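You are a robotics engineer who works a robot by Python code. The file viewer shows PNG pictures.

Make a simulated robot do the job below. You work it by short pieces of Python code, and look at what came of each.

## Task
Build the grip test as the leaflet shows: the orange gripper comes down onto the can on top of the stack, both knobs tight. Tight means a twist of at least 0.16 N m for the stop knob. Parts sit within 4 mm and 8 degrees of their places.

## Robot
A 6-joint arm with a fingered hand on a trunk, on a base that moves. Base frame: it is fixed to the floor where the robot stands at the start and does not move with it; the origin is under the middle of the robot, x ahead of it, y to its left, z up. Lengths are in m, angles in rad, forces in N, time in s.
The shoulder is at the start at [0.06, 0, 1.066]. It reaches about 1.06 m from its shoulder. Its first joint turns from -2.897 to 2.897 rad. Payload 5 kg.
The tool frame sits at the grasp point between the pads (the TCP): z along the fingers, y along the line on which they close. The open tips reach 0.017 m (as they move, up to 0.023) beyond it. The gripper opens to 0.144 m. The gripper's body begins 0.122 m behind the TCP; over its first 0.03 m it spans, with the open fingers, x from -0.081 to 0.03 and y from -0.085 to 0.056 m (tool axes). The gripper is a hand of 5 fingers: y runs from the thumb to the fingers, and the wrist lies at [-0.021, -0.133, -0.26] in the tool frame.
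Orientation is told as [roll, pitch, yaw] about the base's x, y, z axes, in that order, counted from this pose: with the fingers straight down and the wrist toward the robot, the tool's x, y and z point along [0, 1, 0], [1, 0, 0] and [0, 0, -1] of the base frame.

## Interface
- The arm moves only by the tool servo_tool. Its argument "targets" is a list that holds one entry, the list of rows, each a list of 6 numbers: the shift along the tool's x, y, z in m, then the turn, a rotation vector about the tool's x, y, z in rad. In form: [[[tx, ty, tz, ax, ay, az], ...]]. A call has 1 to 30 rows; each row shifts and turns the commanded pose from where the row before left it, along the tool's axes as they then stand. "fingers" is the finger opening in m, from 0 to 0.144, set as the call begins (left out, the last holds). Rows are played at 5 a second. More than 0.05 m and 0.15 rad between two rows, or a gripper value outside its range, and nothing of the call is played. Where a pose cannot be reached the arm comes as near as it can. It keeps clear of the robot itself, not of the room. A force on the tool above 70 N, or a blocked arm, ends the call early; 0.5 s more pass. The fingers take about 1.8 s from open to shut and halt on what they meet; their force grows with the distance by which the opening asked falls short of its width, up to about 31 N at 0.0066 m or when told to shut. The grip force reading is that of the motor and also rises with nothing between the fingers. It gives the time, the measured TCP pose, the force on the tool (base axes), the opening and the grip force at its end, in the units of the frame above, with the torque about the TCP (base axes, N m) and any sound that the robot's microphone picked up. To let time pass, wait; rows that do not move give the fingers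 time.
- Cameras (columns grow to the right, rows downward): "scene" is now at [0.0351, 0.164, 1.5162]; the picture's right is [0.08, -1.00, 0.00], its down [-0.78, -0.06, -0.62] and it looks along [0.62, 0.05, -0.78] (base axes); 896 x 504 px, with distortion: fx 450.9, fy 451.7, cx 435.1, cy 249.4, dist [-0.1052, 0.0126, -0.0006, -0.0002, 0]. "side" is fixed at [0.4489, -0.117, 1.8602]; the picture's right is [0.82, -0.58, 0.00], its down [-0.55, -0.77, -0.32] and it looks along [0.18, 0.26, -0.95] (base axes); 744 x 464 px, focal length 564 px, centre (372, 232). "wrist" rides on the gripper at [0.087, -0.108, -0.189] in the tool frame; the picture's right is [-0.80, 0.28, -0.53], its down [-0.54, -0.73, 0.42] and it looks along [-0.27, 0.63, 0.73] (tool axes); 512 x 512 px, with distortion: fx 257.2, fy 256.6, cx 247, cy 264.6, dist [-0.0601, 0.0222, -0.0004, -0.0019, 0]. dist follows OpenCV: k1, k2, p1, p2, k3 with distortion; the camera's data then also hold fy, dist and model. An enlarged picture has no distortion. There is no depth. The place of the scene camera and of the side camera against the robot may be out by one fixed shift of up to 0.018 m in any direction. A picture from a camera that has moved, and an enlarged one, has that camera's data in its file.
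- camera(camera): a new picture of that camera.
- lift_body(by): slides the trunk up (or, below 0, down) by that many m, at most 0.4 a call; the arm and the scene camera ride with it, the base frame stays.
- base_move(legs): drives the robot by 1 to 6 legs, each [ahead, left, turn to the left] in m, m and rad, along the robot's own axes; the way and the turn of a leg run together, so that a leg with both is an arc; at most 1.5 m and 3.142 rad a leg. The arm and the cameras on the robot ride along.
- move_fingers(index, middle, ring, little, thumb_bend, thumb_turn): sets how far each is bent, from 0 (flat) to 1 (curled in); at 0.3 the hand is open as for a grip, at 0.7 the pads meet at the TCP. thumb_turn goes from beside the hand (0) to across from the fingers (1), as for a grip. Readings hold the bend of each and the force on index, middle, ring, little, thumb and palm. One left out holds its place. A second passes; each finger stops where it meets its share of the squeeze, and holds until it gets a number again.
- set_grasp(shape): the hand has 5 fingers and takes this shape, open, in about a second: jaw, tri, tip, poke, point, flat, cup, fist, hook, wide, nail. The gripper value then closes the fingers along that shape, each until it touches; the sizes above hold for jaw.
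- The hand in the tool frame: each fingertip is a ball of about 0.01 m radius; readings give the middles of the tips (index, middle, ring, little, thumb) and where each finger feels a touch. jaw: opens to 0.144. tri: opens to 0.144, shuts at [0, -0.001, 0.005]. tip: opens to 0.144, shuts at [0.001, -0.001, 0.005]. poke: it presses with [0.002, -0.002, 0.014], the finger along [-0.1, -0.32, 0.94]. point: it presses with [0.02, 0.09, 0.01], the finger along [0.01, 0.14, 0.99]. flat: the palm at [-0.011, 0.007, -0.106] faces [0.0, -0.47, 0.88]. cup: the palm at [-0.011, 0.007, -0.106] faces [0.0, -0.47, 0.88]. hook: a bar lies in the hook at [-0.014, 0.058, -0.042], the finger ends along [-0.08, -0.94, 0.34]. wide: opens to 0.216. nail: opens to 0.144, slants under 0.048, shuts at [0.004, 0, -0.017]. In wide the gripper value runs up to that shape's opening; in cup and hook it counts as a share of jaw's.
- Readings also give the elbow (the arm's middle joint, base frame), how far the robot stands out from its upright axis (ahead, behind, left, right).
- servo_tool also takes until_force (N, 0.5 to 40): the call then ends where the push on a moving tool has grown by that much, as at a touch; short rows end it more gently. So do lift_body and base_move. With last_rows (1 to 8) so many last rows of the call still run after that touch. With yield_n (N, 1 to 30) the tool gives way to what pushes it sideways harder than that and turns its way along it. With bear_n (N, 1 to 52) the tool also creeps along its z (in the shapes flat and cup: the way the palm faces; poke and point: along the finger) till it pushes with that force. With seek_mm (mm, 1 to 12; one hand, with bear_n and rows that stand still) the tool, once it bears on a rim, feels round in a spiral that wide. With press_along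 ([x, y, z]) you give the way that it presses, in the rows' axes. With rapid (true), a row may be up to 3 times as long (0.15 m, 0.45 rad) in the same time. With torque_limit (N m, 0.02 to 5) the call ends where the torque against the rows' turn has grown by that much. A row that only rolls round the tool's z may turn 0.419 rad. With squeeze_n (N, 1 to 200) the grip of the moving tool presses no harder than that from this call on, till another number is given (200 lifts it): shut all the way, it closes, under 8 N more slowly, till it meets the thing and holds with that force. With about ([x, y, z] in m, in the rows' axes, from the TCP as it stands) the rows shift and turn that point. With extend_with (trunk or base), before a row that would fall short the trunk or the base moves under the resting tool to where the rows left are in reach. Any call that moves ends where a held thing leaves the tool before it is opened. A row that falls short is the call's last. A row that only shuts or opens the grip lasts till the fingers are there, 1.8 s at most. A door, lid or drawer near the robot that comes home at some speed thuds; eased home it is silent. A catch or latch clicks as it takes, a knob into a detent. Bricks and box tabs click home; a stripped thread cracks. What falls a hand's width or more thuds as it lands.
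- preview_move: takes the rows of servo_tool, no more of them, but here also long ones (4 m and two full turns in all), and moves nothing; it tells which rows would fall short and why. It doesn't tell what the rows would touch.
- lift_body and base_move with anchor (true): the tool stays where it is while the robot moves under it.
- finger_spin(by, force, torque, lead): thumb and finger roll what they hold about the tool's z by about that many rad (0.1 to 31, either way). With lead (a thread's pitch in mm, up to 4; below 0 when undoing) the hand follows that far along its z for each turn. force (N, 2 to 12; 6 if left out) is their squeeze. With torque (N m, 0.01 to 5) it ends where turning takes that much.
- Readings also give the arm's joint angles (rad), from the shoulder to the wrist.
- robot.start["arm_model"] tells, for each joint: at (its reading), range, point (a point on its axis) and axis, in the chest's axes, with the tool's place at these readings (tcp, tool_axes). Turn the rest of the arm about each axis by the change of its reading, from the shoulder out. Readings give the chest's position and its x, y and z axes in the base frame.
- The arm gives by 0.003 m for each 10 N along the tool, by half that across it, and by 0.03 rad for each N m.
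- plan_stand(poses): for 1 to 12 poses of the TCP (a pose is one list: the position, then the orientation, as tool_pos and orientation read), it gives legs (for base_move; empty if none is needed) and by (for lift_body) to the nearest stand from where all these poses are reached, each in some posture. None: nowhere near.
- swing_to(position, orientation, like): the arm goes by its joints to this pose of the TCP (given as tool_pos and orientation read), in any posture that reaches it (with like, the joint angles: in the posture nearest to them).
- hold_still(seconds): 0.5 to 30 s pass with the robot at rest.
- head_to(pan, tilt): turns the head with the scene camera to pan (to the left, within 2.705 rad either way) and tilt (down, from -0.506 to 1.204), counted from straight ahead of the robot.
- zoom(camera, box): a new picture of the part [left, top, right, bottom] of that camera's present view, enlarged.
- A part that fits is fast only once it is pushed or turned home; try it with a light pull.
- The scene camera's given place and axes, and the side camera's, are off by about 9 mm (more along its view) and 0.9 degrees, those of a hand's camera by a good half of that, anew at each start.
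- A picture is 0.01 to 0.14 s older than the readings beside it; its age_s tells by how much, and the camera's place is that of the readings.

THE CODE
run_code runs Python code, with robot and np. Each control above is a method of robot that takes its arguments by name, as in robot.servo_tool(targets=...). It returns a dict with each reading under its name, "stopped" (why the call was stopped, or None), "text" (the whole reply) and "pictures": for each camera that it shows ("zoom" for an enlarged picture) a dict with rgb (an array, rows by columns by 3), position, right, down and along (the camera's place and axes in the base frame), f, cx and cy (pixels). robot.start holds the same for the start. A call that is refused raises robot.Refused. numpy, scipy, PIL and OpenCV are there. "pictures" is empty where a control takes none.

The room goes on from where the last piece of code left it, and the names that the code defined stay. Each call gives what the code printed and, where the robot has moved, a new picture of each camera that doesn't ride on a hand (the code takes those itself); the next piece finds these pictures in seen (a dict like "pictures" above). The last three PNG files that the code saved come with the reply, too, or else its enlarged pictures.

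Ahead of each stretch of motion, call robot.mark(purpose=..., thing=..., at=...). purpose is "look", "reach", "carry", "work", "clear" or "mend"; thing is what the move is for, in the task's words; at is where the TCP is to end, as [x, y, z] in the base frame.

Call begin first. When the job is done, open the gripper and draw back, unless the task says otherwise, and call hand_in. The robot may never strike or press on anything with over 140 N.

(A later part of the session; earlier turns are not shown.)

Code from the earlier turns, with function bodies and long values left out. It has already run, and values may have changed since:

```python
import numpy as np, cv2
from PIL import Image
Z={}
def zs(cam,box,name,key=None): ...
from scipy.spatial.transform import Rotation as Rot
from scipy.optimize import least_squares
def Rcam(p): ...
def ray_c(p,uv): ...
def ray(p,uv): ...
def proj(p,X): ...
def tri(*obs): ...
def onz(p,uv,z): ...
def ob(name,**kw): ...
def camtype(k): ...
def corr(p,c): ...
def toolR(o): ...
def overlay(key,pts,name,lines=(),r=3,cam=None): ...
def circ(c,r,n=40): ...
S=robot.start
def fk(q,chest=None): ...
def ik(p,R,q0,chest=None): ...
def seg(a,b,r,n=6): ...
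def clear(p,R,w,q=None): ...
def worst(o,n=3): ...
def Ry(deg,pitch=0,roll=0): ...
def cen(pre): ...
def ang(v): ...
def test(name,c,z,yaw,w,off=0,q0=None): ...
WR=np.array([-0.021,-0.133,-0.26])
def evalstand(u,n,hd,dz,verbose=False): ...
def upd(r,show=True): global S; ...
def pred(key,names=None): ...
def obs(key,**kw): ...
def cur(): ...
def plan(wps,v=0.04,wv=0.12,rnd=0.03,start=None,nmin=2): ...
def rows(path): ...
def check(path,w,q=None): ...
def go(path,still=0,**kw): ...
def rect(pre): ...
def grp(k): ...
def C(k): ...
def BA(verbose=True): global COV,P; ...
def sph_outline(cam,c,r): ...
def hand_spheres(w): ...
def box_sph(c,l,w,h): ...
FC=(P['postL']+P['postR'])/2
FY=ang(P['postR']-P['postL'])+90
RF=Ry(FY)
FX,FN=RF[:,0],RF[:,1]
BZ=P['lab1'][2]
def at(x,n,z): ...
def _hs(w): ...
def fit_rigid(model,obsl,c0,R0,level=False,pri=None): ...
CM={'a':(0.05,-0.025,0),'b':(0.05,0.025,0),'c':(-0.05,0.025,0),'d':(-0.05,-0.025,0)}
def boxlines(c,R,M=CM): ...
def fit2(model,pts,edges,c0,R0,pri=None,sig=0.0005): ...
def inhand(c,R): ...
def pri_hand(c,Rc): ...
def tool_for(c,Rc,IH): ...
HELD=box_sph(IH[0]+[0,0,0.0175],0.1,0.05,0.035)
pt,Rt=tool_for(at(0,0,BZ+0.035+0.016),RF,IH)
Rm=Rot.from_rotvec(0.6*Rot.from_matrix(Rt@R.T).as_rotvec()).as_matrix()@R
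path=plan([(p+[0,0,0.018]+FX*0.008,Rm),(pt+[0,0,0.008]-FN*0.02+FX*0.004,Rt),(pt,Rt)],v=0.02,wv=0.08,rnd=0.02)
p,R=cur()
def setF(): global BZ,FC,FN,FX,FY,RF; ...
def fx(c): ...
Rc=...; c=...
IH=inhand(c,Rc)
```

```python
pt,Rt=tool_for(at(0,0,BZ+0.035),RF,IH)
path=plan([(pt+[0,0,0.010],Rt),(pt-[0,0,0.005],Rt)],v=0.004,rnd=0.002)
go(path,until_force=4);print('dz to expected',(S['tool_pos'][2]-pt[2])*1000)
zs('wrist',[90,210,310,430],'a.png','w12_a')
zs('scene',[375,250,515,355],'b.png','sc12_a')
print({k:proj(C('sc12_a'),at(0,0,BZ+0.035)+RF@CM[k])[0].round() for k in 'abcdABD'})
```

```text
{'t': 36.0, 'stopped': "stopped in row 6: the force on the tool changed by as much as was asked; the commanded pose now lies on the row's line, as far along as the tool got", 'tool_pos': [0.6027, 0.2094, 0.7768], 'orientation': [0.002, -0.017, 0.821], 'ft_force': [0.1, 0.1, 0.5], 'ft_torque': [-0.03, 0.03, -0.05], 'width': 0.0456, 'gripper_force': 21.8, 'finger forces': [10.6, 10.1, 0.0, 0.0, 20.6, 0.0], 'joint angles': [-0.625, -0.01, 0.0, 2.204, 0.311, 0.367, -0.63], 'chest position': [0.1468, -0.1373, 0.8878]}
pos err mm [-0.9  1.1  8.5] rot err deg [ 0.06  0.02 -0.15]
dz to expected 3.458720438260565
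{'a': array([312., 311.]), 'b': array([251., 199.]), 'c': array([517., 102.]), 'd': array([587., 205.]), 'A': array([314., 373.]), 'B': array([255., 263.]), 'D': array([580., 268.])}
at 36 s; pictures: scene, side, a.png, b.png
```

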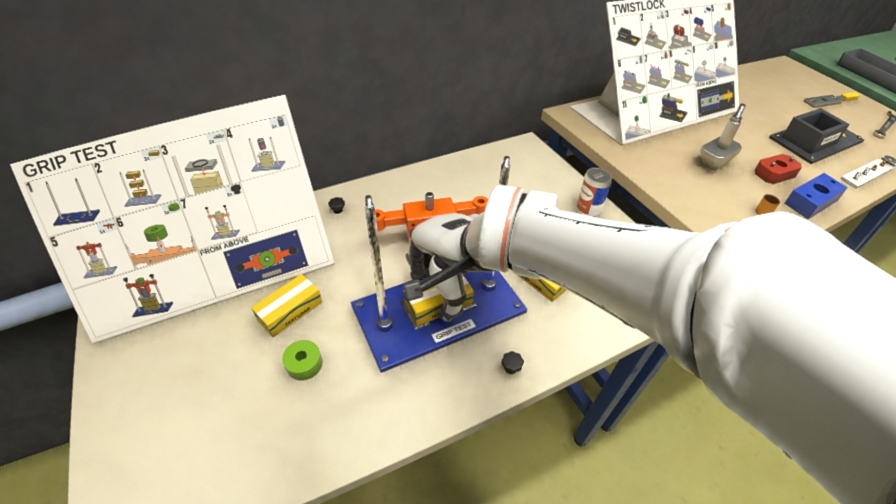

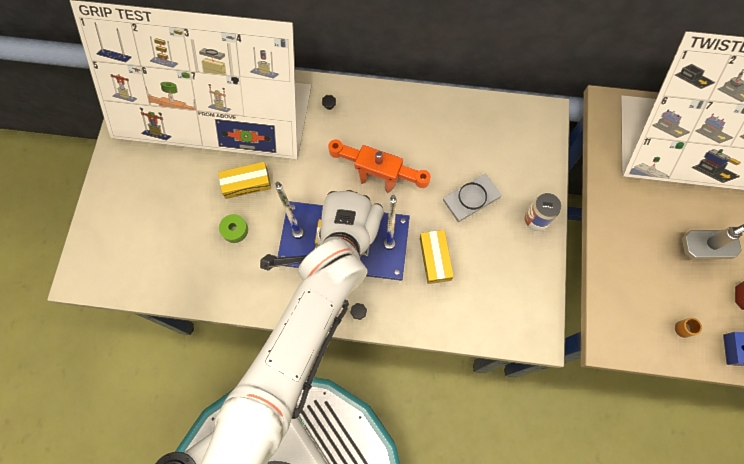

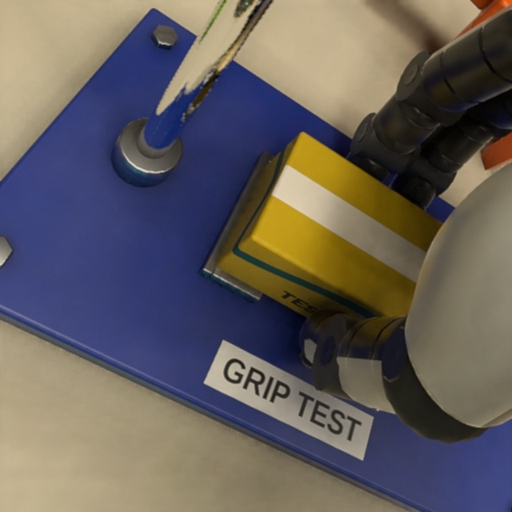

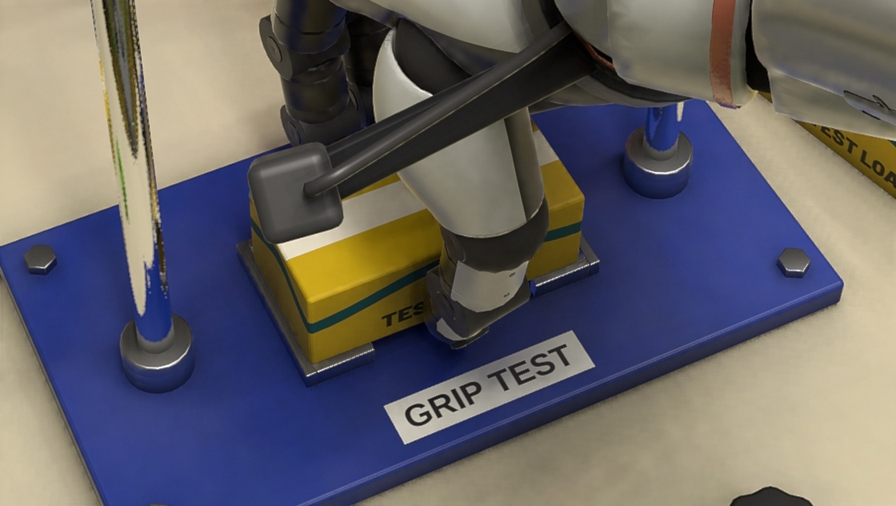

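```python
c,Rc=fit2(CM,[('b','w12_a',(302,131)),('a','w12_a',(250,239)),('a','sc12_a',(307,302)),('d','sc12_a',(585,196))],[(('b','c'),'w12_a',(442,223)),(('a','A'),'w12_a',(217,265)),(('a','A'),'sc12_a',(311,360)),(('d','D'),'sc12_a',(580,255))],*(lambda p,R:(p+R@IH[0],R@IH[1]))(*cur()))
IH=inhand(c,Rc);print(fx(c),ang(Rc[:,1])-FY,[fx(c+Rc@CM[k]).round(1) for k in 'ABCD'])
zs('wrist',[165,262,245,350],'a.png','w12_b')
zs('scene',[400,290,450,335],'b.png','sc12_b')
zs('scene',[445,270,495,315],'c.png','sc12_c')
```

```text
fit rms 1.67 sd mm [1.5 0.6 2. ] deg [0.6 1.  0.4]
in hand mm [ -1.1   0.4 -12.9] deg [ 2.33  0.32 -0.84]
[ 0.7777 -0.7629 39.5702] 0.4245290646400264 [array([ 50.9, -26.9,   5.6]), array([51.2, 23. ,  4.4]), array([-48.8,  23.8,   3.6]), array([-49.1, -26.2,   4.8])]
at 36 s; pictures: a.png, b.png, c.png
```

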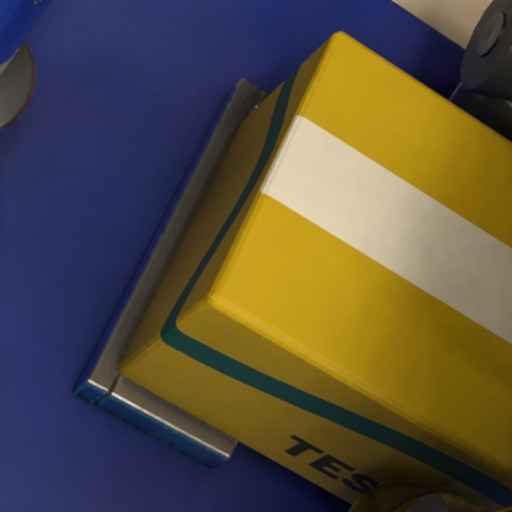

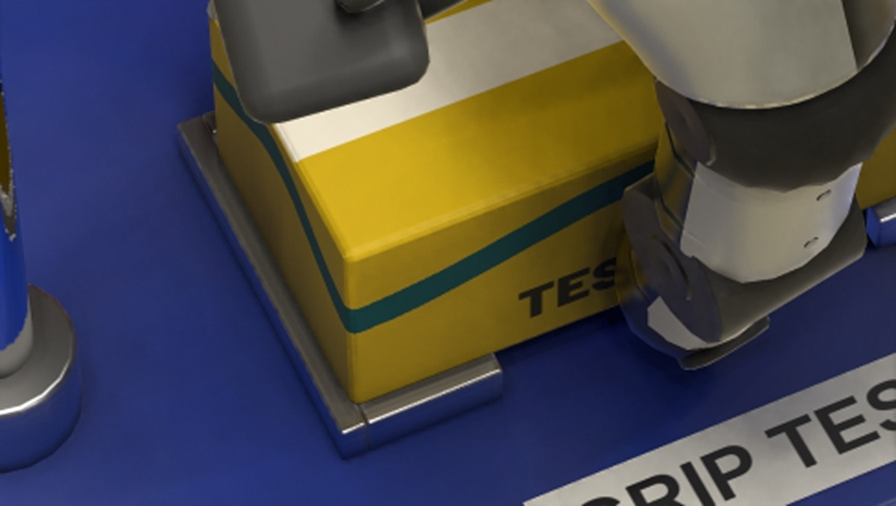

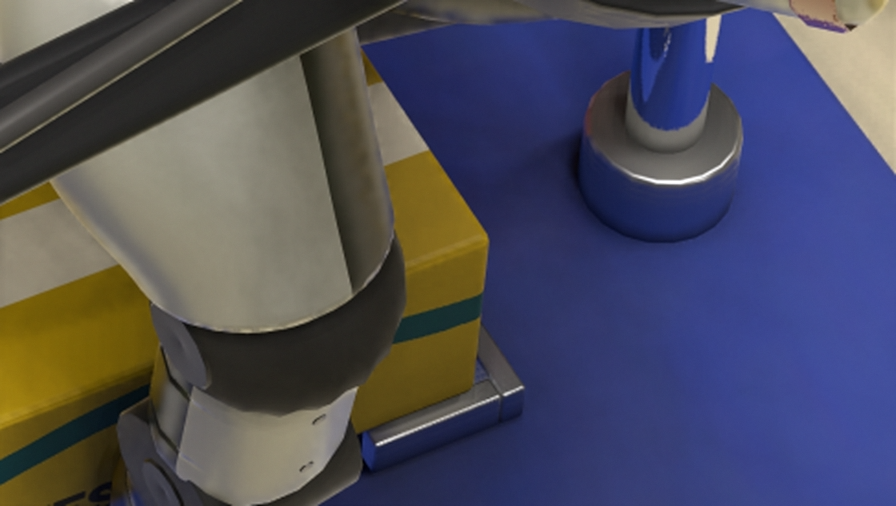

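```python
p,R=cur();p1=p-FX*0.0014+FN*0.0015
path=[(p,R),((p+p1)/2+[0,0,0.0003],R),(p1,R),(p1-[0,0,0.002],R),(p1-[0,0,0.004],R),(p1-[0,0,0.006],R),(p1-[0,0,0.008],R)]
go(path,until_force=4);print('moved',fx(np.array(S['tool_pos']))-fx(p))
zs('scene',[375,250,515,355],'b.png','sc13_a')
zs('wrist',[165,262,245,350],'a.png','w13_b');
```

```text
{'t': 37.5, 'stopped': None, 'tool_pos': [0.6062, 0.2085, 0.7706], 'orientation': [0.003, -0.019, 0.822], 'ft_force': [0.1, 0.1, 1.1], 'ft_torque': [0.0, 0.06, 0.03], 'width': 0.0455, 'gripper_force': 21.9, 'finger forces': [10.5, 10.3, 0.0, 0.0, 20.4, 0.0], 'joint angles': [-0.62, 0.005, 0.0, 2.206, 0.349, 0.347, -0.665], 'chest position': [0.1468, -0.1373, 0.8879]}
pos err mm [ 1.5 -1.1  1.8] rot err deg [ 0.12 -0.04  0.06]
moved [-3.1876  1.7027 -6.2   ]
at 38 s; pictures: scene, side, b.png, a.png
```

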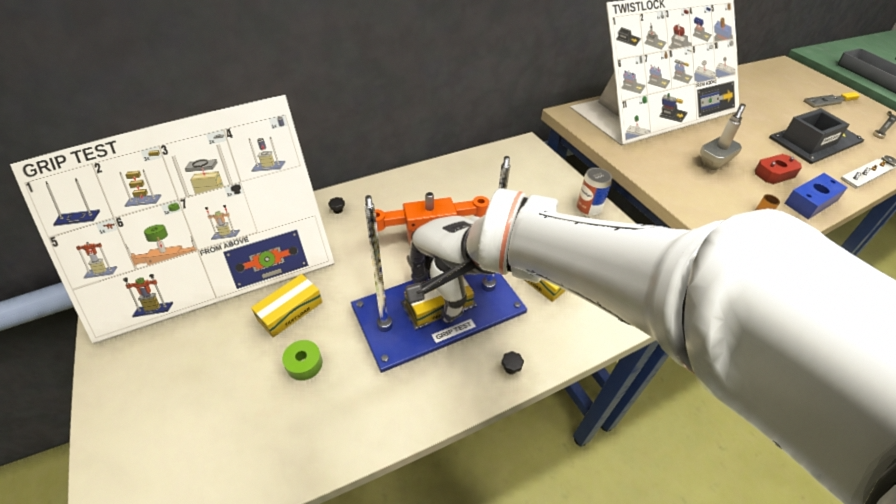

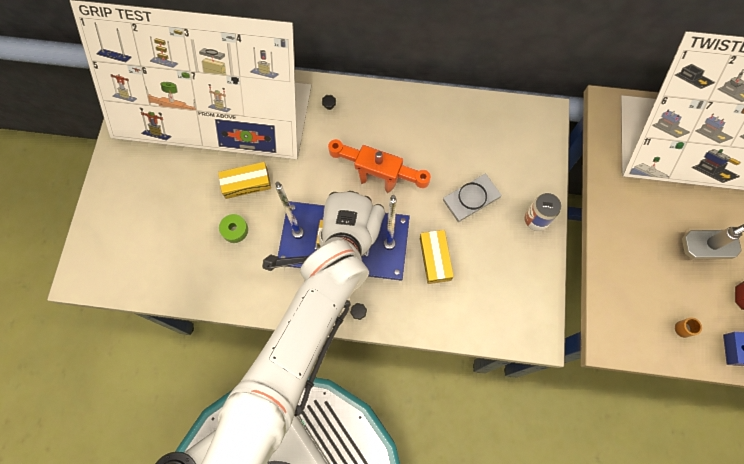

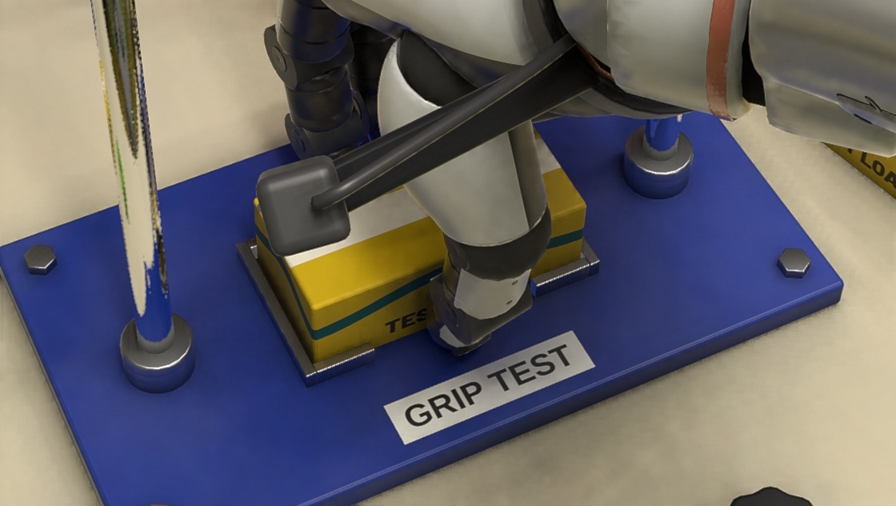

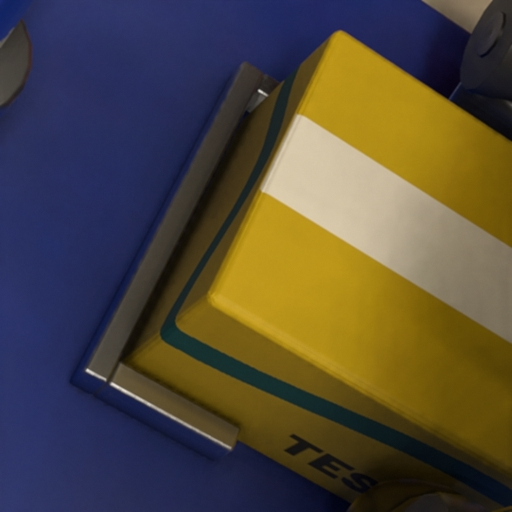

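```python
s0=robot.start;Rt0=toolR(s0['orientation']);pt0=np.array(s0['tool_pos'])
def plane(k,a,b):
    o,d1=ray(C(k),a);_,d2=ray(C(k),b);n=np.cross(d1,d2);return o,n/np.linalg.norm(n)
o,n=plane('sc_hand2',(180,245),(405,268))
for uv in ((130,95),(250,200)):
    a,d=ray(C('sd_hand'),uv);X=a+d*((o-a)@n)/(d@n);print(Rt0.T@(X-pt0))
X,e=tri((C('sd_hand'),(112,80)),(C('sc_hand2'),(143,232)));print(Rt0.T@(X-pt0),e)
HELD=[]
cN,aN=rect('cN');print(cN,aN)
for off in (0.0,0.005):
  for yaw in (-27,-20,-16,-12,-8):
    R=Ry(yaw);p=cN+R[:,0]*off-[0,0,0.012];q,e=ik(p,R,[-0.47,0.05,0,2.17,-1.07,0.81,1.34])
    print(off,yaw,(R.T@(P['postR']-p))[:2].round(3),worst(clear(p,R,0.075,q),4))
cL,aL=rect('cL');print(cL,aL)
for off in (0.0,0.005):
  for yaw in (55,60,64,68.4):
    R=Ry(yaw);p=cL+R[:,0]*off-[0,0,0.012];q,e=ik(p,R,[-1.02,0.35,0,1.8,0.2,0.45,-0.5])
    print(off,yaw,(R.T@(P['postL']-p)).round(3),worst(clear(p,R,0.07,q),4))
```

```text
[ 0.0821 -0.1158 -0.1993]
[ 0.0193 -0.0991 -0.1873]
[ 0.0898 -0.1186 -0.2039] [0.7, 0.7]
[0.7361 0.0678 0.7719] 62.38529443673983
0.0 -27 [ 0.041 -0.09 ] [('cam-postR', -9), ('wrist-postR', 6), ('fore-postR', 18), ('palm-postR', 21)]
0.0 -20 [ 0.051 -0.084] [('cam-postR', 2), ('wrist-postR', 18), ('palm-postR', 25), ('fore-postR', 30)]
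0.0 -16 [ 0.057 -0.08 ] [('cam-postR', 6), ('wrist-postR', 24), ('palm-postR', 28), ('thumb-postR', 37)]
0.0 -12 [ 0.063 -0.076] [('cam-postR', 11), ('palm-postR', 30), ('wrist-postR', 31), ('thumb-postR', 40)]
0.0 -8 [ 0.068 -0.072] [('cam-postR', 17), ('palm-postR', 33), ('wrist-postR', 37), ('thumb-postR', 43)]
0.005 -27 [ 0.036 -0.09 ] [('cam-postR', -10), ('wrist-postR', 2), ('fore-postR', 14), ('palm-postR', 18)]
0.005 -20 [ 0.046 -0.084] [('cam-postR', -1), ('wrist-postR', 13), ('palm-postR', 21), ('fore-postR', 26)]
0.005 -16 [ 0.052 -0.08 ] [('cam-postR', 5), ('wrist-postR', 20), ('palm-postR', 23), ('thumb-postR', 32)]
0.005 -12 [ 0.058 -0.076] [('cam-postR', 10), ('palm-postR', 26), ('wrist-postR', 26), ('thumb-postR', 35)]
0.005 -8 [ 0.063 -0.072] [('cam-postR', 15), ('palm-postR', 29), ('wrist-postR', 32), ('thumb-postR', 38)]
[0.5071 0.4372 0.7719] -21.63961494067856
0.0 55 [-0.117 -0.119 -0.253] [('fing-leaf', 23), ('wrist-postL', 29), ('fore-postL', 39), ('palm-postL', 61)]
0.0 60 [-0.106 -0.128 -0.253] [('wrist-postL', 18), ('fing-leaf', 23), ('fore-postL', 27), ('palm-postL', 62)]
0.0 64 [-0.097 -0.136 -0.253] [('wrist-postL', 8), ('fore-postL', 18), ('fing-leaf', 23), ('palm-postL', 64)]
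0.0 68.4 [-0.086 -0.143 -0.253] [('wrist-postL', -1), ('fore-postL', 8), ('fing-leaf', 23), ('palm-postL', 66)]
0.005 55 [-0.122 -0.119 -0.253] [('fing-leaf', 24), ('wrist-postL', 34), ('fore-postL', 44), ('palm-postL', 64)]
0.005 60 [-0.111 -0.128 -0.253] [('wrist-postL', 23), ('fing-leaf', 24), ('fore-postL', 32), ('palm-postL', 65)]
0.005 64 [-0.102 -0.136 -0.253] [('wrist-postL', 13), ('fore-postL', 23), ('fing-leaf', 24), ('palm-postL', 66)]
0.005 68.4 [-0.091 -0.143 -0.253] [('wrist-postL', 3), ('fore-postL', 13), ('fing-leaf', 24), ('palm-postL', 68)]
at 38 s; pictures: none, as the robot has not moved
```

```python
_hs0=_hs
def _hs(w):
    L=_hs0(w);L['cam']=np.array([np.array([0.09,-0.1186,-0.203,0.021])]+seg((0.082,-0.116,-0.199),(0.005,-0.095,-0.185),0.009,10));return L
CMD=(np.array(S['tool_pos'],float)+FX*0.0007,toolR(S['orientation']))
def meas(): return np.array(S['tool_pos'],float),toolR(S['orientation'])
def cur(): return CMD[0].copy(),CMD[1].copy()
def go(path,still=0,k=0.3,**kw):
    global CMD
    rw=rows(path)+[[0]*6]*still
    r=upd(robot.servo_tool(targets=[rw],**kw))
    p,R=meas();e=p-path[-1][0];er=Rot.from_matrix(R@path[-1][1].T).as_rotvec()
    print('pos err mm',(e*1000).round(1),'rot err deg',np.degrees(er).round(2))
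    if r['stopped'] or np.linalg.norm(e)>0.004: CMD=(p,R)
    else: CMD=(path[-1][0]+k*e,Rot.from_rotvec(k*er).as_matrix()@path[-1][1])
    return r
for pit in (3,-3): print(pit,Ry(-22,pit)@WR)
aN=63.3
Rg=Ry(-21,-3);Rg=Rg if (Rg@WR)[2]<0.26 else Ry(-21,3)
pg=cN+Rg[:,0]*0.002-[0,0,0.011];print(fx(pg))
p,R=cur()
path=plan([(p+[0,0,0.045]+FX*0.004,R),(at(0.008,-0.10,0.835),R),(at(-0.10,-0.135,0.84),Ry(5)),(np.r_[(pg-Rg[:,0]*0.07)[:2],0.83],Rg),(pg+[0,0,0.045],Rg)],v=0.04,rnd=0.03)
q=check(path,0.075);print([worst(clear(a,b,0.075),1)[0] for a,b in path])
check(plan([(pg,Rg)],start=path[-1]),0.075,q);
```

```text
3 [-0.1184  0.0252  0.2666]
-3 [-0.1436  0.0354  0.2527]
[-191.4382  -13.2422   10.7501]
rows 18 clear [('palm-postR', 7), ('fing-postR', 12), ('cam-postR', 15), ('wrist-postR', 18)] ikerr 0.0 minbend 0.35 maxdq 0.22 qend [-0.56  0.12  0.    1.99 -1.07  0.89  1.24]
[('palm-postR', 7), ('palm-postR', 8), ('palm-postR', 11), ('fing-postR', 12), ('fing-postR', 26), ('fing-postR', 50), ('palm-postR', 59), ('fing-postR', 50), ('fing-postR', 49), ('fing-postR', 46), ('fing-postR', 53), ('fing-postR', 66), ('fing-postR', 76), ('palm-postR', 87), ('cam-postR', 63), ('cam-postR', 25), ('cam-postR', 19), ('cam-postR', 18), ('cam-postR', 15)]
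rows 4 clear [('cam-postR', 15), ('wrist-postR', 18), ('palm-postR', 18), ('thumb-postR', 28)] ikerr 0.0 minbend 0.8 maxdq 0.06 qend [-0.56  0.18  0.    2.03 -1.14  0.8   1.39]
at 38 s; pictures: none, as the robot has not moved
```

```python
def release(path,w,**kw):
    return go([path[0]]+path,fingers=w,**kw)
p,R=cur()
path=plan([(p+[0,0,0.05]+FX*0.005,R)],v=0.025)
robot.mark(purpose='clear',thing='first carton',at=path[-1][0].tolist())
release(path,0.074)
path=plan([(at(0.008,-0.10,0.835),R),(at(-0.10,-0.135,0.84),Ry(5)),(np.r_[(pg-Rg[:,0]*0.07)[:2],0.825],Rg),(pg+[0,0,0.045],Rg)],v=0.038,rnd=0.03)
check(path,0.075)
robot.mark(purpose='reach',thing='second carton',at=pg.tolist())
go(path)
Z['w14']=robot.camera(camera='wrist')['pictures']['wrist'];Image.fromarray(Z['w14']['rgb']).save('c.png')
zs('wrist',[110,220,330,440],'a.png','w14_a');pred('w14_a')
zs('scene',[375,250,515,355],'b.png','sc14_a')
print({k:proj(C('sc14_a'),at(0,0,BZ+0.035)+RF@CM[k])[0].round() for k in 'abcdABD'})
```

```text
{'t': 40.1, 'stopped': None, 'tool_pos': [0.6012, 0.2137, 0.8188], 'orientation': [0.002, -0.02, 0.821], 'ft_force': [0.0, -0.4, -0.5], 'ft_torque': [0.01, -0.01, 0.0], 'width': 0.0735, 'gripper_force': 0.0, 'finger forces': [0.0, 0.0, 0.0, 0.0, 0.0, 0.1], 'joint angles': [-0.635, -0.066, 0.0, 2.149, 0.168, 0.482, -0.534], 'chest position': [0.1468, -0.1373, 0.8878]}
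pos err mm [-0.8  1.3 -1.8] rot err deg [ 0.   -0.08 -0.06]
rows 17 clear [('fing-postR', 12), ('palm-postR', 12), ('cam-postR', 15), ('wrist-postR', 18)] ikerr 0.0 minbend 0.49 maxdq 0.22 qend [-0.56  0.12  0.    1.99 -1.07  0.89  1.24]
{'t': 43.8, 'stopped': None, 'tool_pos': [0.7353, 0.068, 0.8049], 'orientation': [-0.007, -0.054, -0.374], 'ft_force': [0.4, 0.3, 0.6], 'ft_torque': [-0.03, 0.04, -0.01], 'width': 0.0735, 'gripper_force': 0.0, 'finger forces': [0.1, 0.0, 0.0, 0.0, 0.0, 0.0], 'joint angles': [-0.557, 0.119, 0.0, 1.988, -1.077, 0.897, 1.237], 'chest position': [0.1471, -0.1373, 0.8883]}
pos err mm [-1.6 -1.6 -1. ] rot err deg [-0.41  0.06 -0.45]
w14_a {'bFR': (12, 251), 'bNR': (208, 481), 'cM1': (339, 249), 'cM2': (486, 356), 'cM3': (474, 466), 'cM4': (302, 347), 'cR1': (388, 33), 'cR2': (437, 41), 'cR3': (488, 172), 'cR4': (435, 175), 'pl3': (194, 89), 'pl4': (79, 51), 'cN3': (345, 367), 'cN1': (216, 147), 'cN2': (377, 269), 'cN4': (159, 233)}
{'a': array([312., 311.]), 'b': array([251., 200.]), 'c': array([517., 103.]), 'd': array([587., 205.]), 'A': array([314., 374.]), 'B': array([255., 263.]), 'D': array([580., 269.])}
at 44 s; pictures: scene, side, c.png, a.png, b.png
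```

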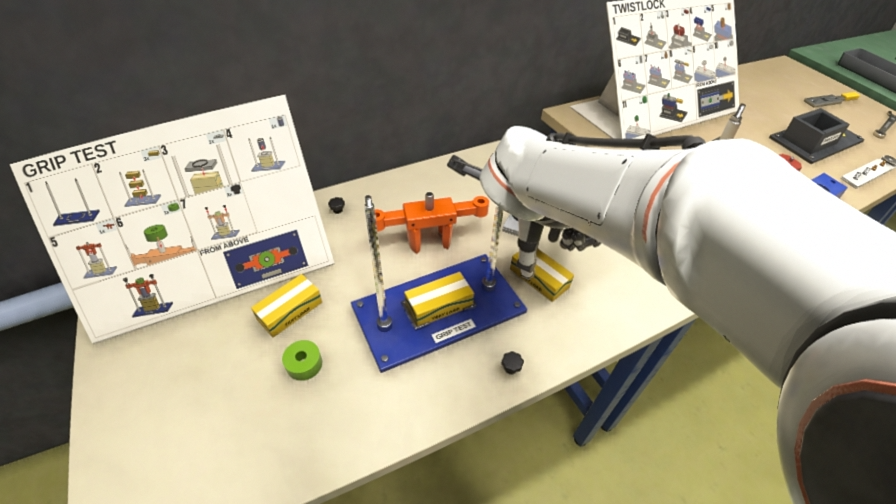

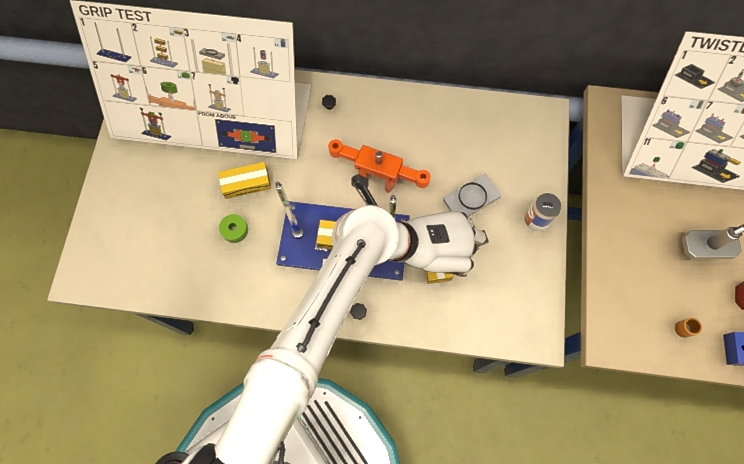

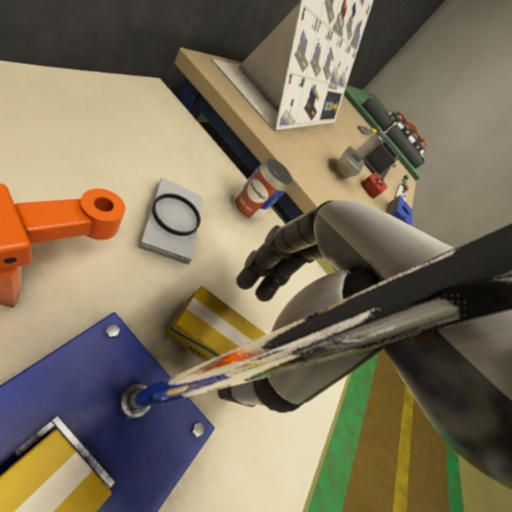

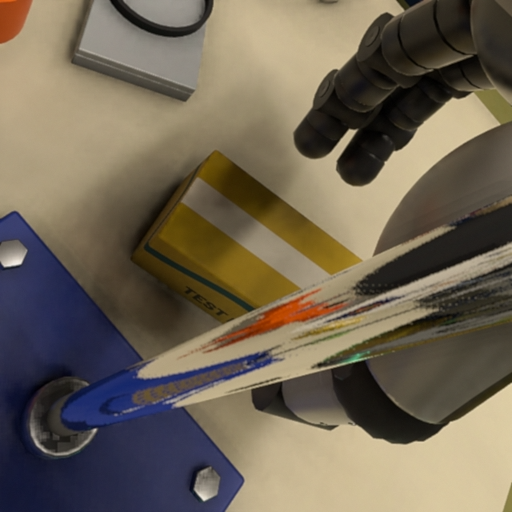

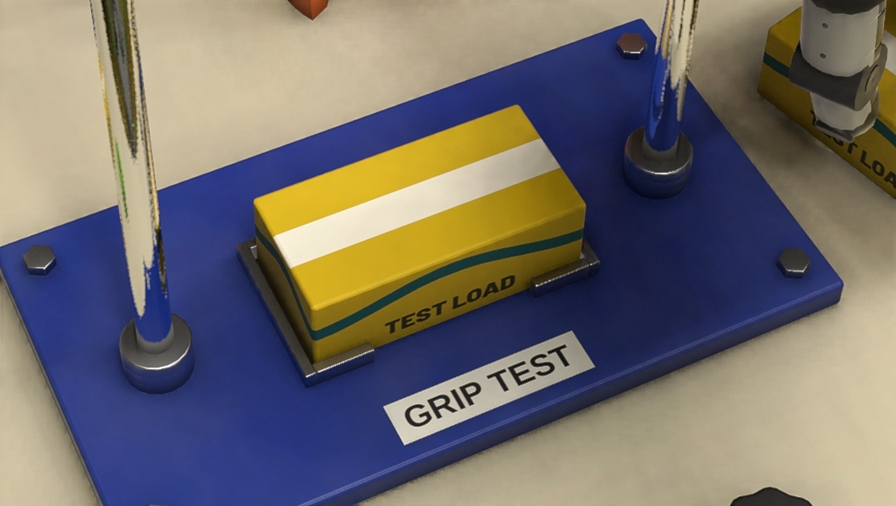

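```python
go(plan([(pg,Rg)],v=0.02),fingers=0.068,until_force=6)
upd(robot.servo_tool(targets=[[[0]*6]],fingers=0.040,squeeze_n=22));print(S['fingertips'],S.get('touch'),S.get('mean force'))
zs('wrist',[120,220,320,420],'a.png','w15_a')
zs('scene',[490,225,610,315],'b.png','sc15_a');
```

```text
{'t': 46.1, 'stopped': None, 'tool_pos': [0.7366, 0.0677, 0.7603], 'orientation': [-0.004, -0.053, -0.371], 'ft_force': [-0.6, 0.8, 0.6], 'ft_torque': [-0.04, -0.01, 0.02], 'width': 0.068, 'gripper_force': 0.0, 'finger forces': [0.0, 0.0, 0.0, 0.0, 0.0, 0.0], 'joint angles': [-0.555, 0.182, 0.0, 2.035, -1.145, 0.808, 1.389], 'chest position': [0.147, -0.1374, 0.8883]}
pos err mm [-0.3 -1.9 -0.6] rot err deg [-0.23  0.05 -0.27]
{'t': 47.5, 'stopped': None, 'tool_pos': [0.7367, 0.0677, 0.7604], 'orientation': [-0.004, -0.053, -0.371], 'ft_force': [1.0, 0.9, 0.3], 'ft_torque': [-0.02, 0.03, -0.02], 'width': 0.0463, 'gripper_force': 21.9, 'finger forces': [9.9, 8.5, 0.0, 0.1, 18.3, 0.0], 'joint angles': [-0.555, 0.182, 0.0, 2.035, -1.147, 0.81, 1.391], 'chest position': [0.147, -0.1373, 0.8883]}
[[0.012, 0.0333, 0.0062], [-0.013, 0.0323, 0.0041], [-0.0349, -0.009, -0.0865], [-0.0506, -0.0097, -0.0962], [-0.0004, -0.0325, 0.0038]] [[0.0127, 0.0259, 0.0051], [-0.0118, 0.0248, 0.0037], None, None, [-0.0001, -0.025, 0.004]] [-0.27, 0.12, 0.07]
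at 47 s; pictures: scene, side, a.png, b.png
```

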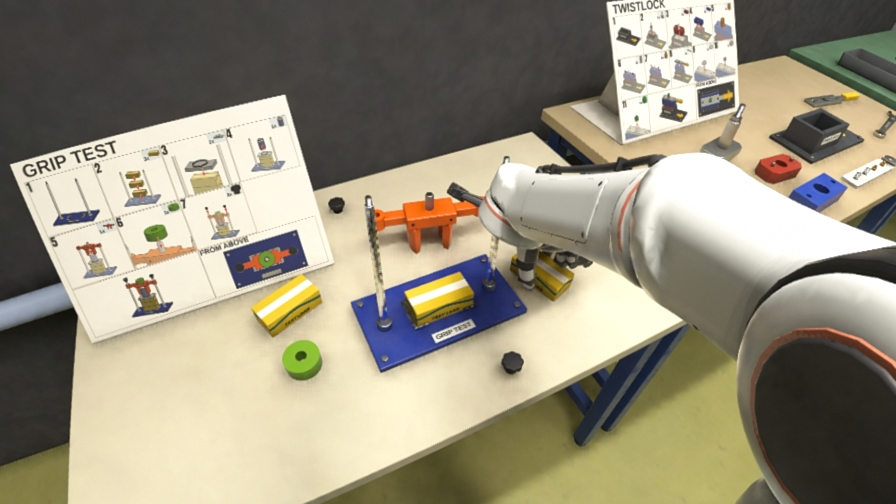

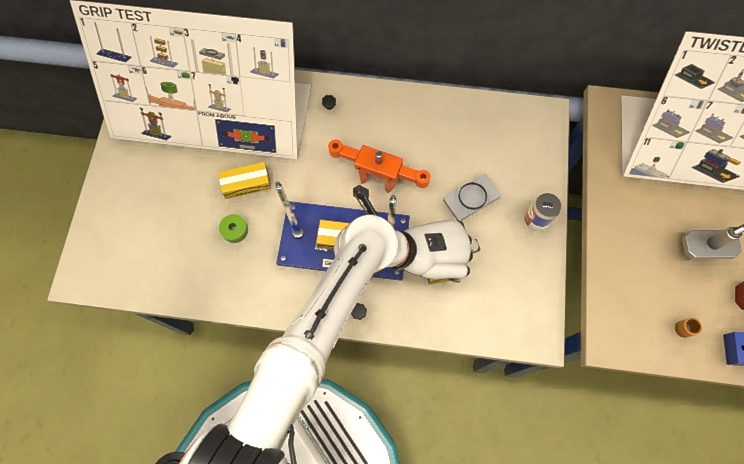

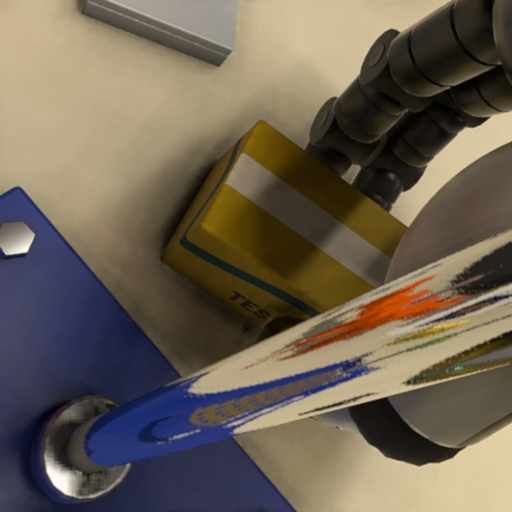

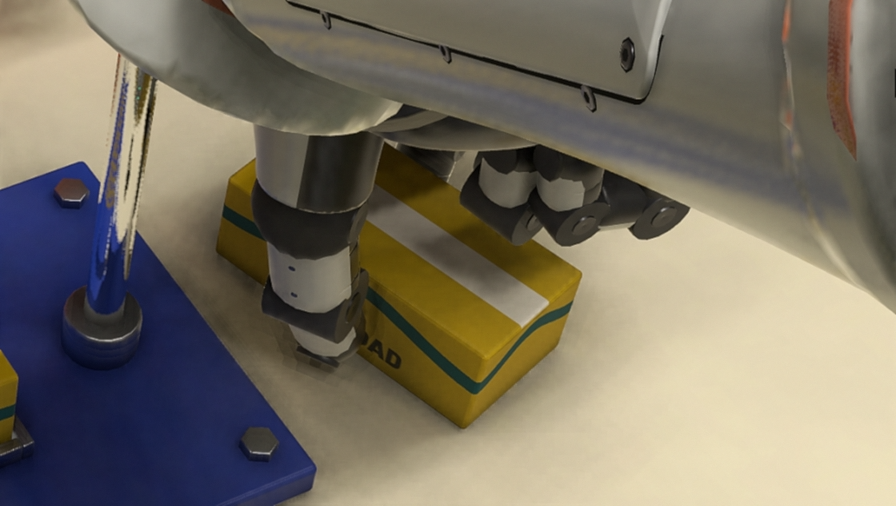

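```python
c,Rc=fit2(CM,[('b','w15_a',(260,119)),('a','w15_a',(202,229)),('A','w15_a',(162,259)),('a','sc15_a',(229,177)),('A','sc15_a',(217,252)),('d','sc15_a',(484,359)),('D','sc15_a',(463,429)),('c','sc15_a',(582,273))],[],cN,Ry(-23))
IH=inhand(c,Rc)
c1,Rc1=fit2(CM,[('b','sc14_a',(253,199)),('a','sc14_a',(311,310)),('d','sc14_a',(586,206)),('c','sc14_a',(517,104))],[],at(0,0,BZ+0.035),RF,lambda c,R:np.r_[R[:2,2]/0.002,(c[2]-BZ-0.035)/0.0005]);print(fx(c1),ang(Rc1[:,1])-FY)
HELD=box_sph(IH[0]+[0,0,0.0175],0.1,0.05,0.035)
pt,Rt=tool_for(at(0,0,BZ+0.07+0.014),RF,IH)
p,R=cur()
Rm=Ry(5,-3)
path=plan([(p+[0,0,0.04],R),(np.r_[(p-R[:,0]*0.075)[:2],0.815],R),(at(-0.10,-0.135,0.825),Rm),(at(0.008,-0.10,0.832),Rt),(pt+[0,0,0.006]+FX*0.003-FN*0.02,Rt),(pt,Rt)],v=0.03,wv=0.10,rnd=0.035)
check(path,0.05);print([worst(clear(a,b,0.05),1)[0] for a,b in path])
robot.mark(purpose='carry',thing='second carton',at=(pt-[0,0,0.014]).tolist())
go(path);print(S['fingertips'],S.get('touch'))
zs('wrist',[120,220,320,420],'a.png','w16_a')
zs('scene',[375,235,515,340],'b.png','sc16_a')
p,R=cur();c,Rc=p+R@IH[0],R@IH[1]
print([proj(C('w16_a'),c+Rc@CM[k])[0].round() for k in 'abA'],{k:proj(C('sc16_a'),c+Rc@CM[k])[0].round() for k in 'abcdABD'})
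```

```text
fit rms 1.4 sd mm [0.5 0.2 0.6] deg [0.5 0.6 0.4]
in hand mm [ -1.9  -0.2 -13.7] deg [ 2.47 -1.1   4.89]
fit rms 0.54 sd mm [0.5 0.3 0.5] deg [0.1 0.1 0.3]
[-0.1039  0.0909 34.8565] -0.3578019286490388
rows 23 clear [('palm-postR', 7), ('fing-postR', 15), ('cam-postR', 15), ('wrist-postR', 18)] ikerr 0.0 minbend 0.49 maxdq 0.22 qend [-0.59 -0.06  0.    2.15  0.4   0.52 -0.86]
[('cam-postR', 15), ('cam-postR', 15), ('cam-postR', 16), ('cam-postR', 20), ('cam-postR', 17), ('cam-postR', 32), ('cam-postR', 65), ('held-postR', 72), ('held-postR', 65), ('held-postR', 66), ('fing-postR', 67), ('fing-postR', 59), ('fing-postR', 54), ('fing-postR', 54), ('fing-postR', 55), ('fing-postR', 57), ('palm-postR', 62), ('fing-postR', 55), ('fing-postR', 46), ('fing-postR', 30), ('fing-postR', 15), ('palm-postR', 12), ('palm-postR', 9), ('palm-postR', 7)]
{'t': 52.5, 'stopped': None, 'tool_pos': [0.6034, 0.2096, 0.8202], 'orientation': [0.019, -0.042, 0.91], 'ft_force': [0.5, -0.3, -1.4], 'ft_torque': [0.06, 0.01, 0.0], 'width': 0.0459, 'gripper_force': 22.0, 'finger forces': [10.3, 8.1, 0.1, 0.1, 18.4, 0.0], 'joint angles': [-0.583, -0.063, 0.0, 2.15, 0.391, 0.522, -0.857], 'chest position': [0.1468, -0.1373, 0.8883]}
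pos err mm [-0.1 -1.1 -0.3] rot err deg [-0.03  0.14 -0.2 ]
[[0.0121, 0.0323, 0.0061], [-0.0124, 0.0319, 0.0043], [-0.0353, -0.0071, -0.0932], [-0.0528, -0.0063, -0.1004], [-0.0002, -0.0327, 0.0043]] [[0.0122, 0.0265, 0.0043], [-0.0123, 0.0235, 0.0043], None, None, [0.0002, -0.0242, 0.0038]]
[array([202., 225.]), array([266., 118.]), array([162., 260.])] {'a': array([309., 288.]), 'b': array([245., 175.]), 'c': array([525.,  77.]), 'd': array([599., 181.]), 'A': array([311., 357.]), 'B': array([249., 245.]), 'D': array([591., 251.])}
at 53 s; pictures: scene, side, a.png, b.png
```

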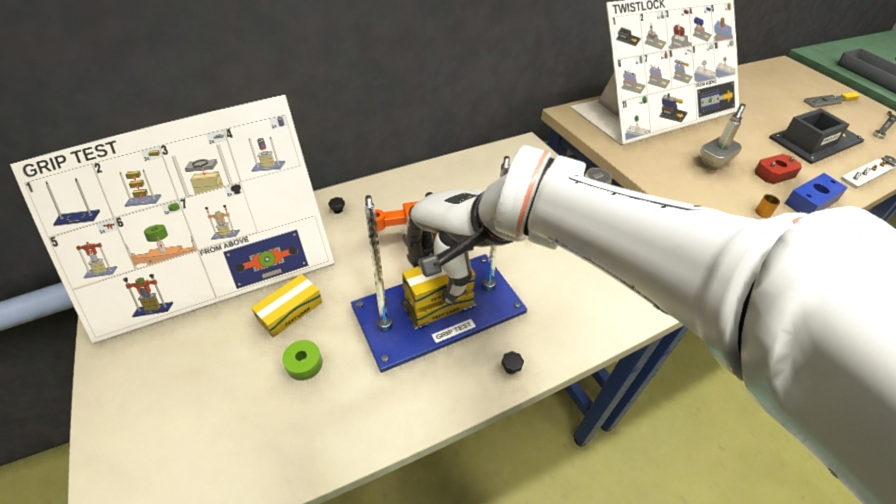

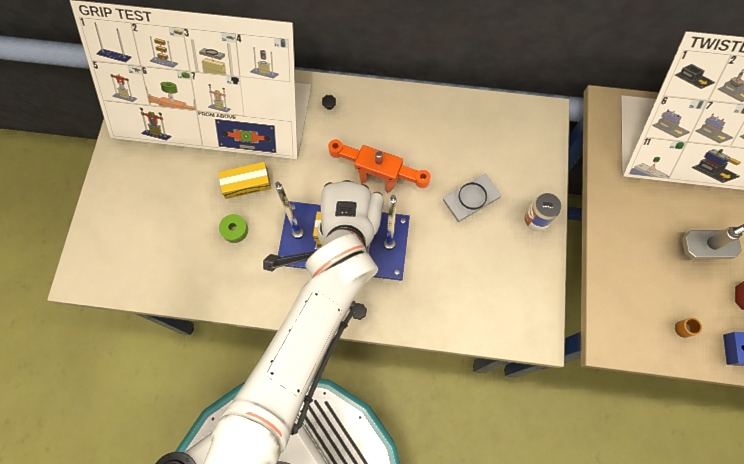

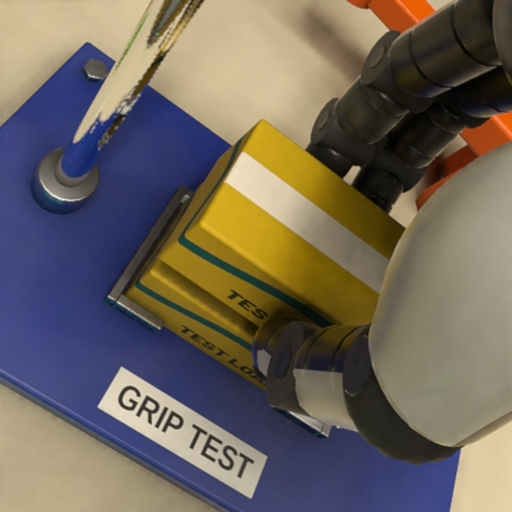

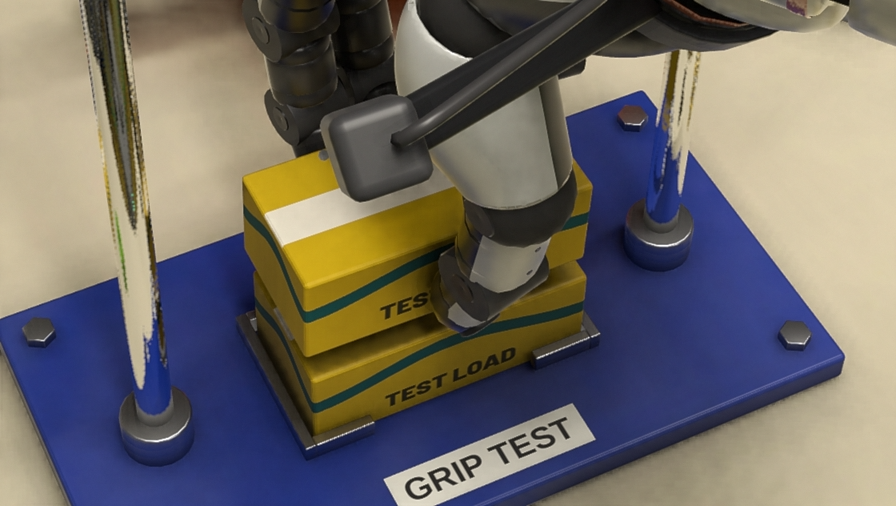

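```python
c,Rc=fit2(CM,[('b','w16_a',(262,119)),('a','w16_a',(200,228)),('a','sc16_a',(304,286)),('A','sc16_a',(307,357)),('b','sc16_a',(243,176)),('B','sc16_a',(245,248)),('d','sc16_a',(594,184)),('D','sc16_a',(587,254))],[(('b','c'),'w16_a',(405,228))],c,Rc)
print(fx(c),np.degrees(Rot.from_matrix(RF.T@Rc).as_rotvec()),[fx(c+Rc@CM[k]).round(1) for k in 'ABCD'])
print({k:proj(C('sc16_a'),at(0,0,BZ+0.035)+RF@CM[k])[0].round() for k in 'abcd'})
def inhand(c,R):
    p,Rt=cur();t=Rt.T@(c-p);Rr=Rt.T@R
    print('in hand mm',(t*1000).round(1),'deg',np.degrees(Rot.from_matrix(Rr).as_rotvec()).round(2));return t,Rr
IH=inhand(c,Rc)
pt,Rt=tool_for(at(0,0,BZ+0.07),RF,IH)
path=plan([(pt+[0,0,0.007],Rt),(pt-[0,0,0.005],Rt)],v=0.004,rnd=0.002);check(path,0.05)
go(path,until_force=3);print('dz to expected',(S['tool_pos'][2]-pt[2])*1000)
zs('scene',[375,235,515,340],'b.png','sc17_a');zs('wrist',[120,220,320,420],'a.png','w17_a')
print({k:proj(C('sc17_a'),at(0,0,BZ+0.07)+RF@CM[k])[0].round() for k in 'abcdABD'})
```

```text
fit rms 1.24 sd mm [1.  0.5 1.4] deg [0.4 0.6 0.3]
[ 0.0967  1.1543 81.2054] [ 0.4866  1.0496 -0.2916] [array([ 50.6, -24.4,  47.3]), array([50.9, 25.6, 46.9]), array([-49.1,  26.1,  45.1]), array([-49.4, -23.9,  45.5])]
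{'a': array([312., 383.]), 'b': array([250., 272.]), 'c': array([517., 174.]), 'd': array([587., 277.])}
in hand mm [ -1.7   1.2 -10.9] deg [ 2.88 -0.05  4.57]
rows 7 clear [('palm-postR', 7), ('fing-postR', 20), ('held-postL', 35), ('held-postR', 35)] ikerr 0.0 minbend 0.45 maxdq 0.02 qend [-0.59 -0.05  0.    2.18  0.43  0.45 -0.87]
{'t': 54.5, 'stopped': "stopped in row 7: the force on the tool changed by as much as was asked; the commanded pose now lies on the row's line, as far along as the tool got", 'tool_pos': [0.6032, 0.2079, 0.8088], 'orientation': [0.002, -0.048, 0.91], 'ft_force': [-0.5, 0.6, -0.3], 'ft_torque': [-0.04, 0.01, -0.01], 'width': 0.0459, 'gripper_force': 22.1, 'finger forces': [9.8, 8.5, 0.1, 0.1, 19.1, 0.0], 'joint angles': [-0.592, -0.054, 0.0, 2.175, 0.421, 0.468, -0.867], 'chest position': [0.1467, -0.1373, 0.8883]}
pos err mm [ 0.2 -1.5  4.6] rot err deg [0.01 0.22 0.11]
dz to expected -0.35395286235495593
{'a': array([309., 316.]), 'b': array([246., 203.]), 'c': array([522., 105.]), 'd': array([595., 209.]), 'A': array([312., 383.]), 'B': array([251., 271.]), 'D': array([588., 277.])}
at 54 s; pictures: scene, side, b.png, a.png
```

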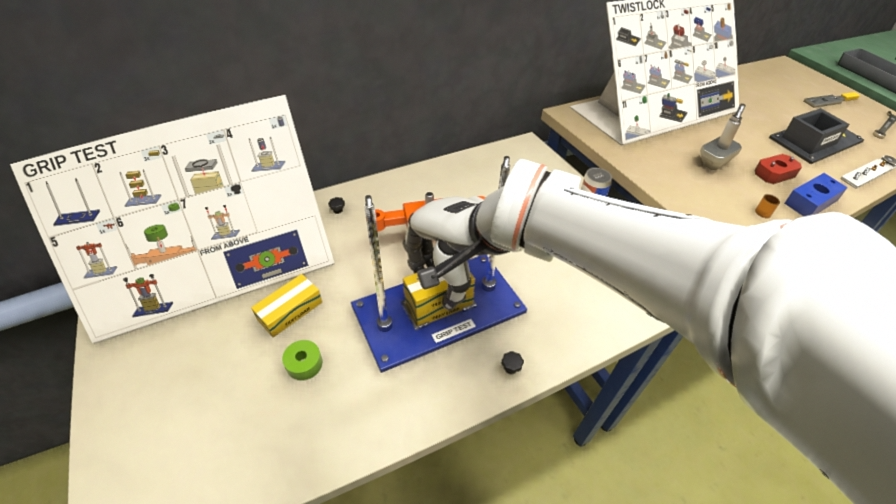

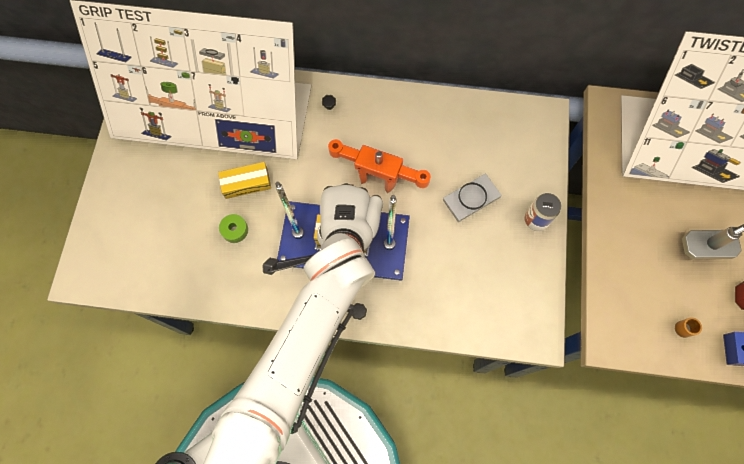

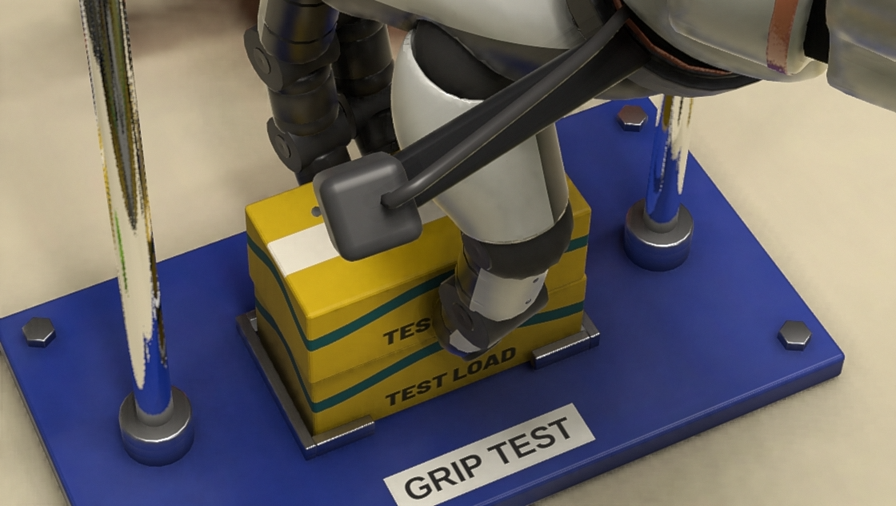

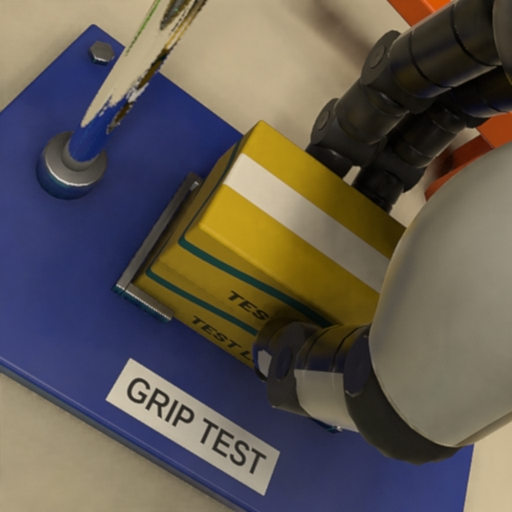

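```python
HELD=[]
cL,aL=rect('cL');Rg=Ry(aL+90-1,0,-6);pg=cL+Ry(aL+90)[:,0]*0.002-[0,0,0.011];print(fx(pg))
p,R=cur()
path1=plan([(p+[0,0,0.05]+FX*0.005,R)],v=0.025)
path2=plan([(at(0.012,-0.10,0.87),Ry(50)),(at(0.12,-0.125,0.88),Ry(55)),(at(0.22,-0.04,0.87),Rg),(pg+[0,0,0.05],Rg)],v=0.04,rnd=0.04,start=path1[-1])
q=check(path1,0.074);q=check(path2,0.074,q);print([worst(clear(a,b,0.074),1)[0] for a,b in path2]);check(plan([(pg,Rg)],start=path2[-1]),0.07,q);
print(robot.preview_move(targets=[rows(path1)+rows(path2)])['text'])
```

```text
[228.2201 101.5677  10.7642]
rows 5 clear [('palm-postR', 8), ('fing-postR', 20), ('palm-postL', 51), ('fing-postL', 55)] ikerr 0.0 minbend 0.47 maxdq 0.06 qend [-0.6  -0.11  0.    2.1   0.25  0.6  -0.75]
rows 15 clear [('palm-postR', 13), ('fing-postR', 17), ('fing-postL', 19), ('palm-postL', 23)] ikerr 0.0 minbend 0.53 maxdq 0.14 qend [-1.08  0.27  0.    1.77 -0.19  0.53 -0.22]
[('palm-postR', 13), ('palm-postR', 15), ('fing-postR', 17), ('fing-postR', 33), ('fing-postL', 43), ('fing-postL', 36), ('fing-postL', 40), ('palm-postL', 40), ('fing-postL', 19), ('palm-postL', 37), ('palm-postL', 53), ('palm-postL', 49), ('palm-postL', 46), ('wrist-postL', 49), ('wrist-postL', 46), ('wrist-postL', 46)]
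rows 4 clear [('fing-leaf', 24), ('wrist-postL', 30), ('fore-postL', 40), ('palm-postL', 74)] ikerr 0.0 minbend 0.4 maxdq 0.05 qend [-1.08  0.32  0.    1.82 -0.18  0.4  -0.17]
every row is in reach
fingertips at the last pose, as now bent (base frame): [[0.508, 0.474, 0.804], [0.531, 0.463, 0.808], [0.526, 0.423, 0.907], [0.541, 0.416, 0.916], [0.493, 0.408, 0.807]]
at 54 s; pictures: scene, side
```

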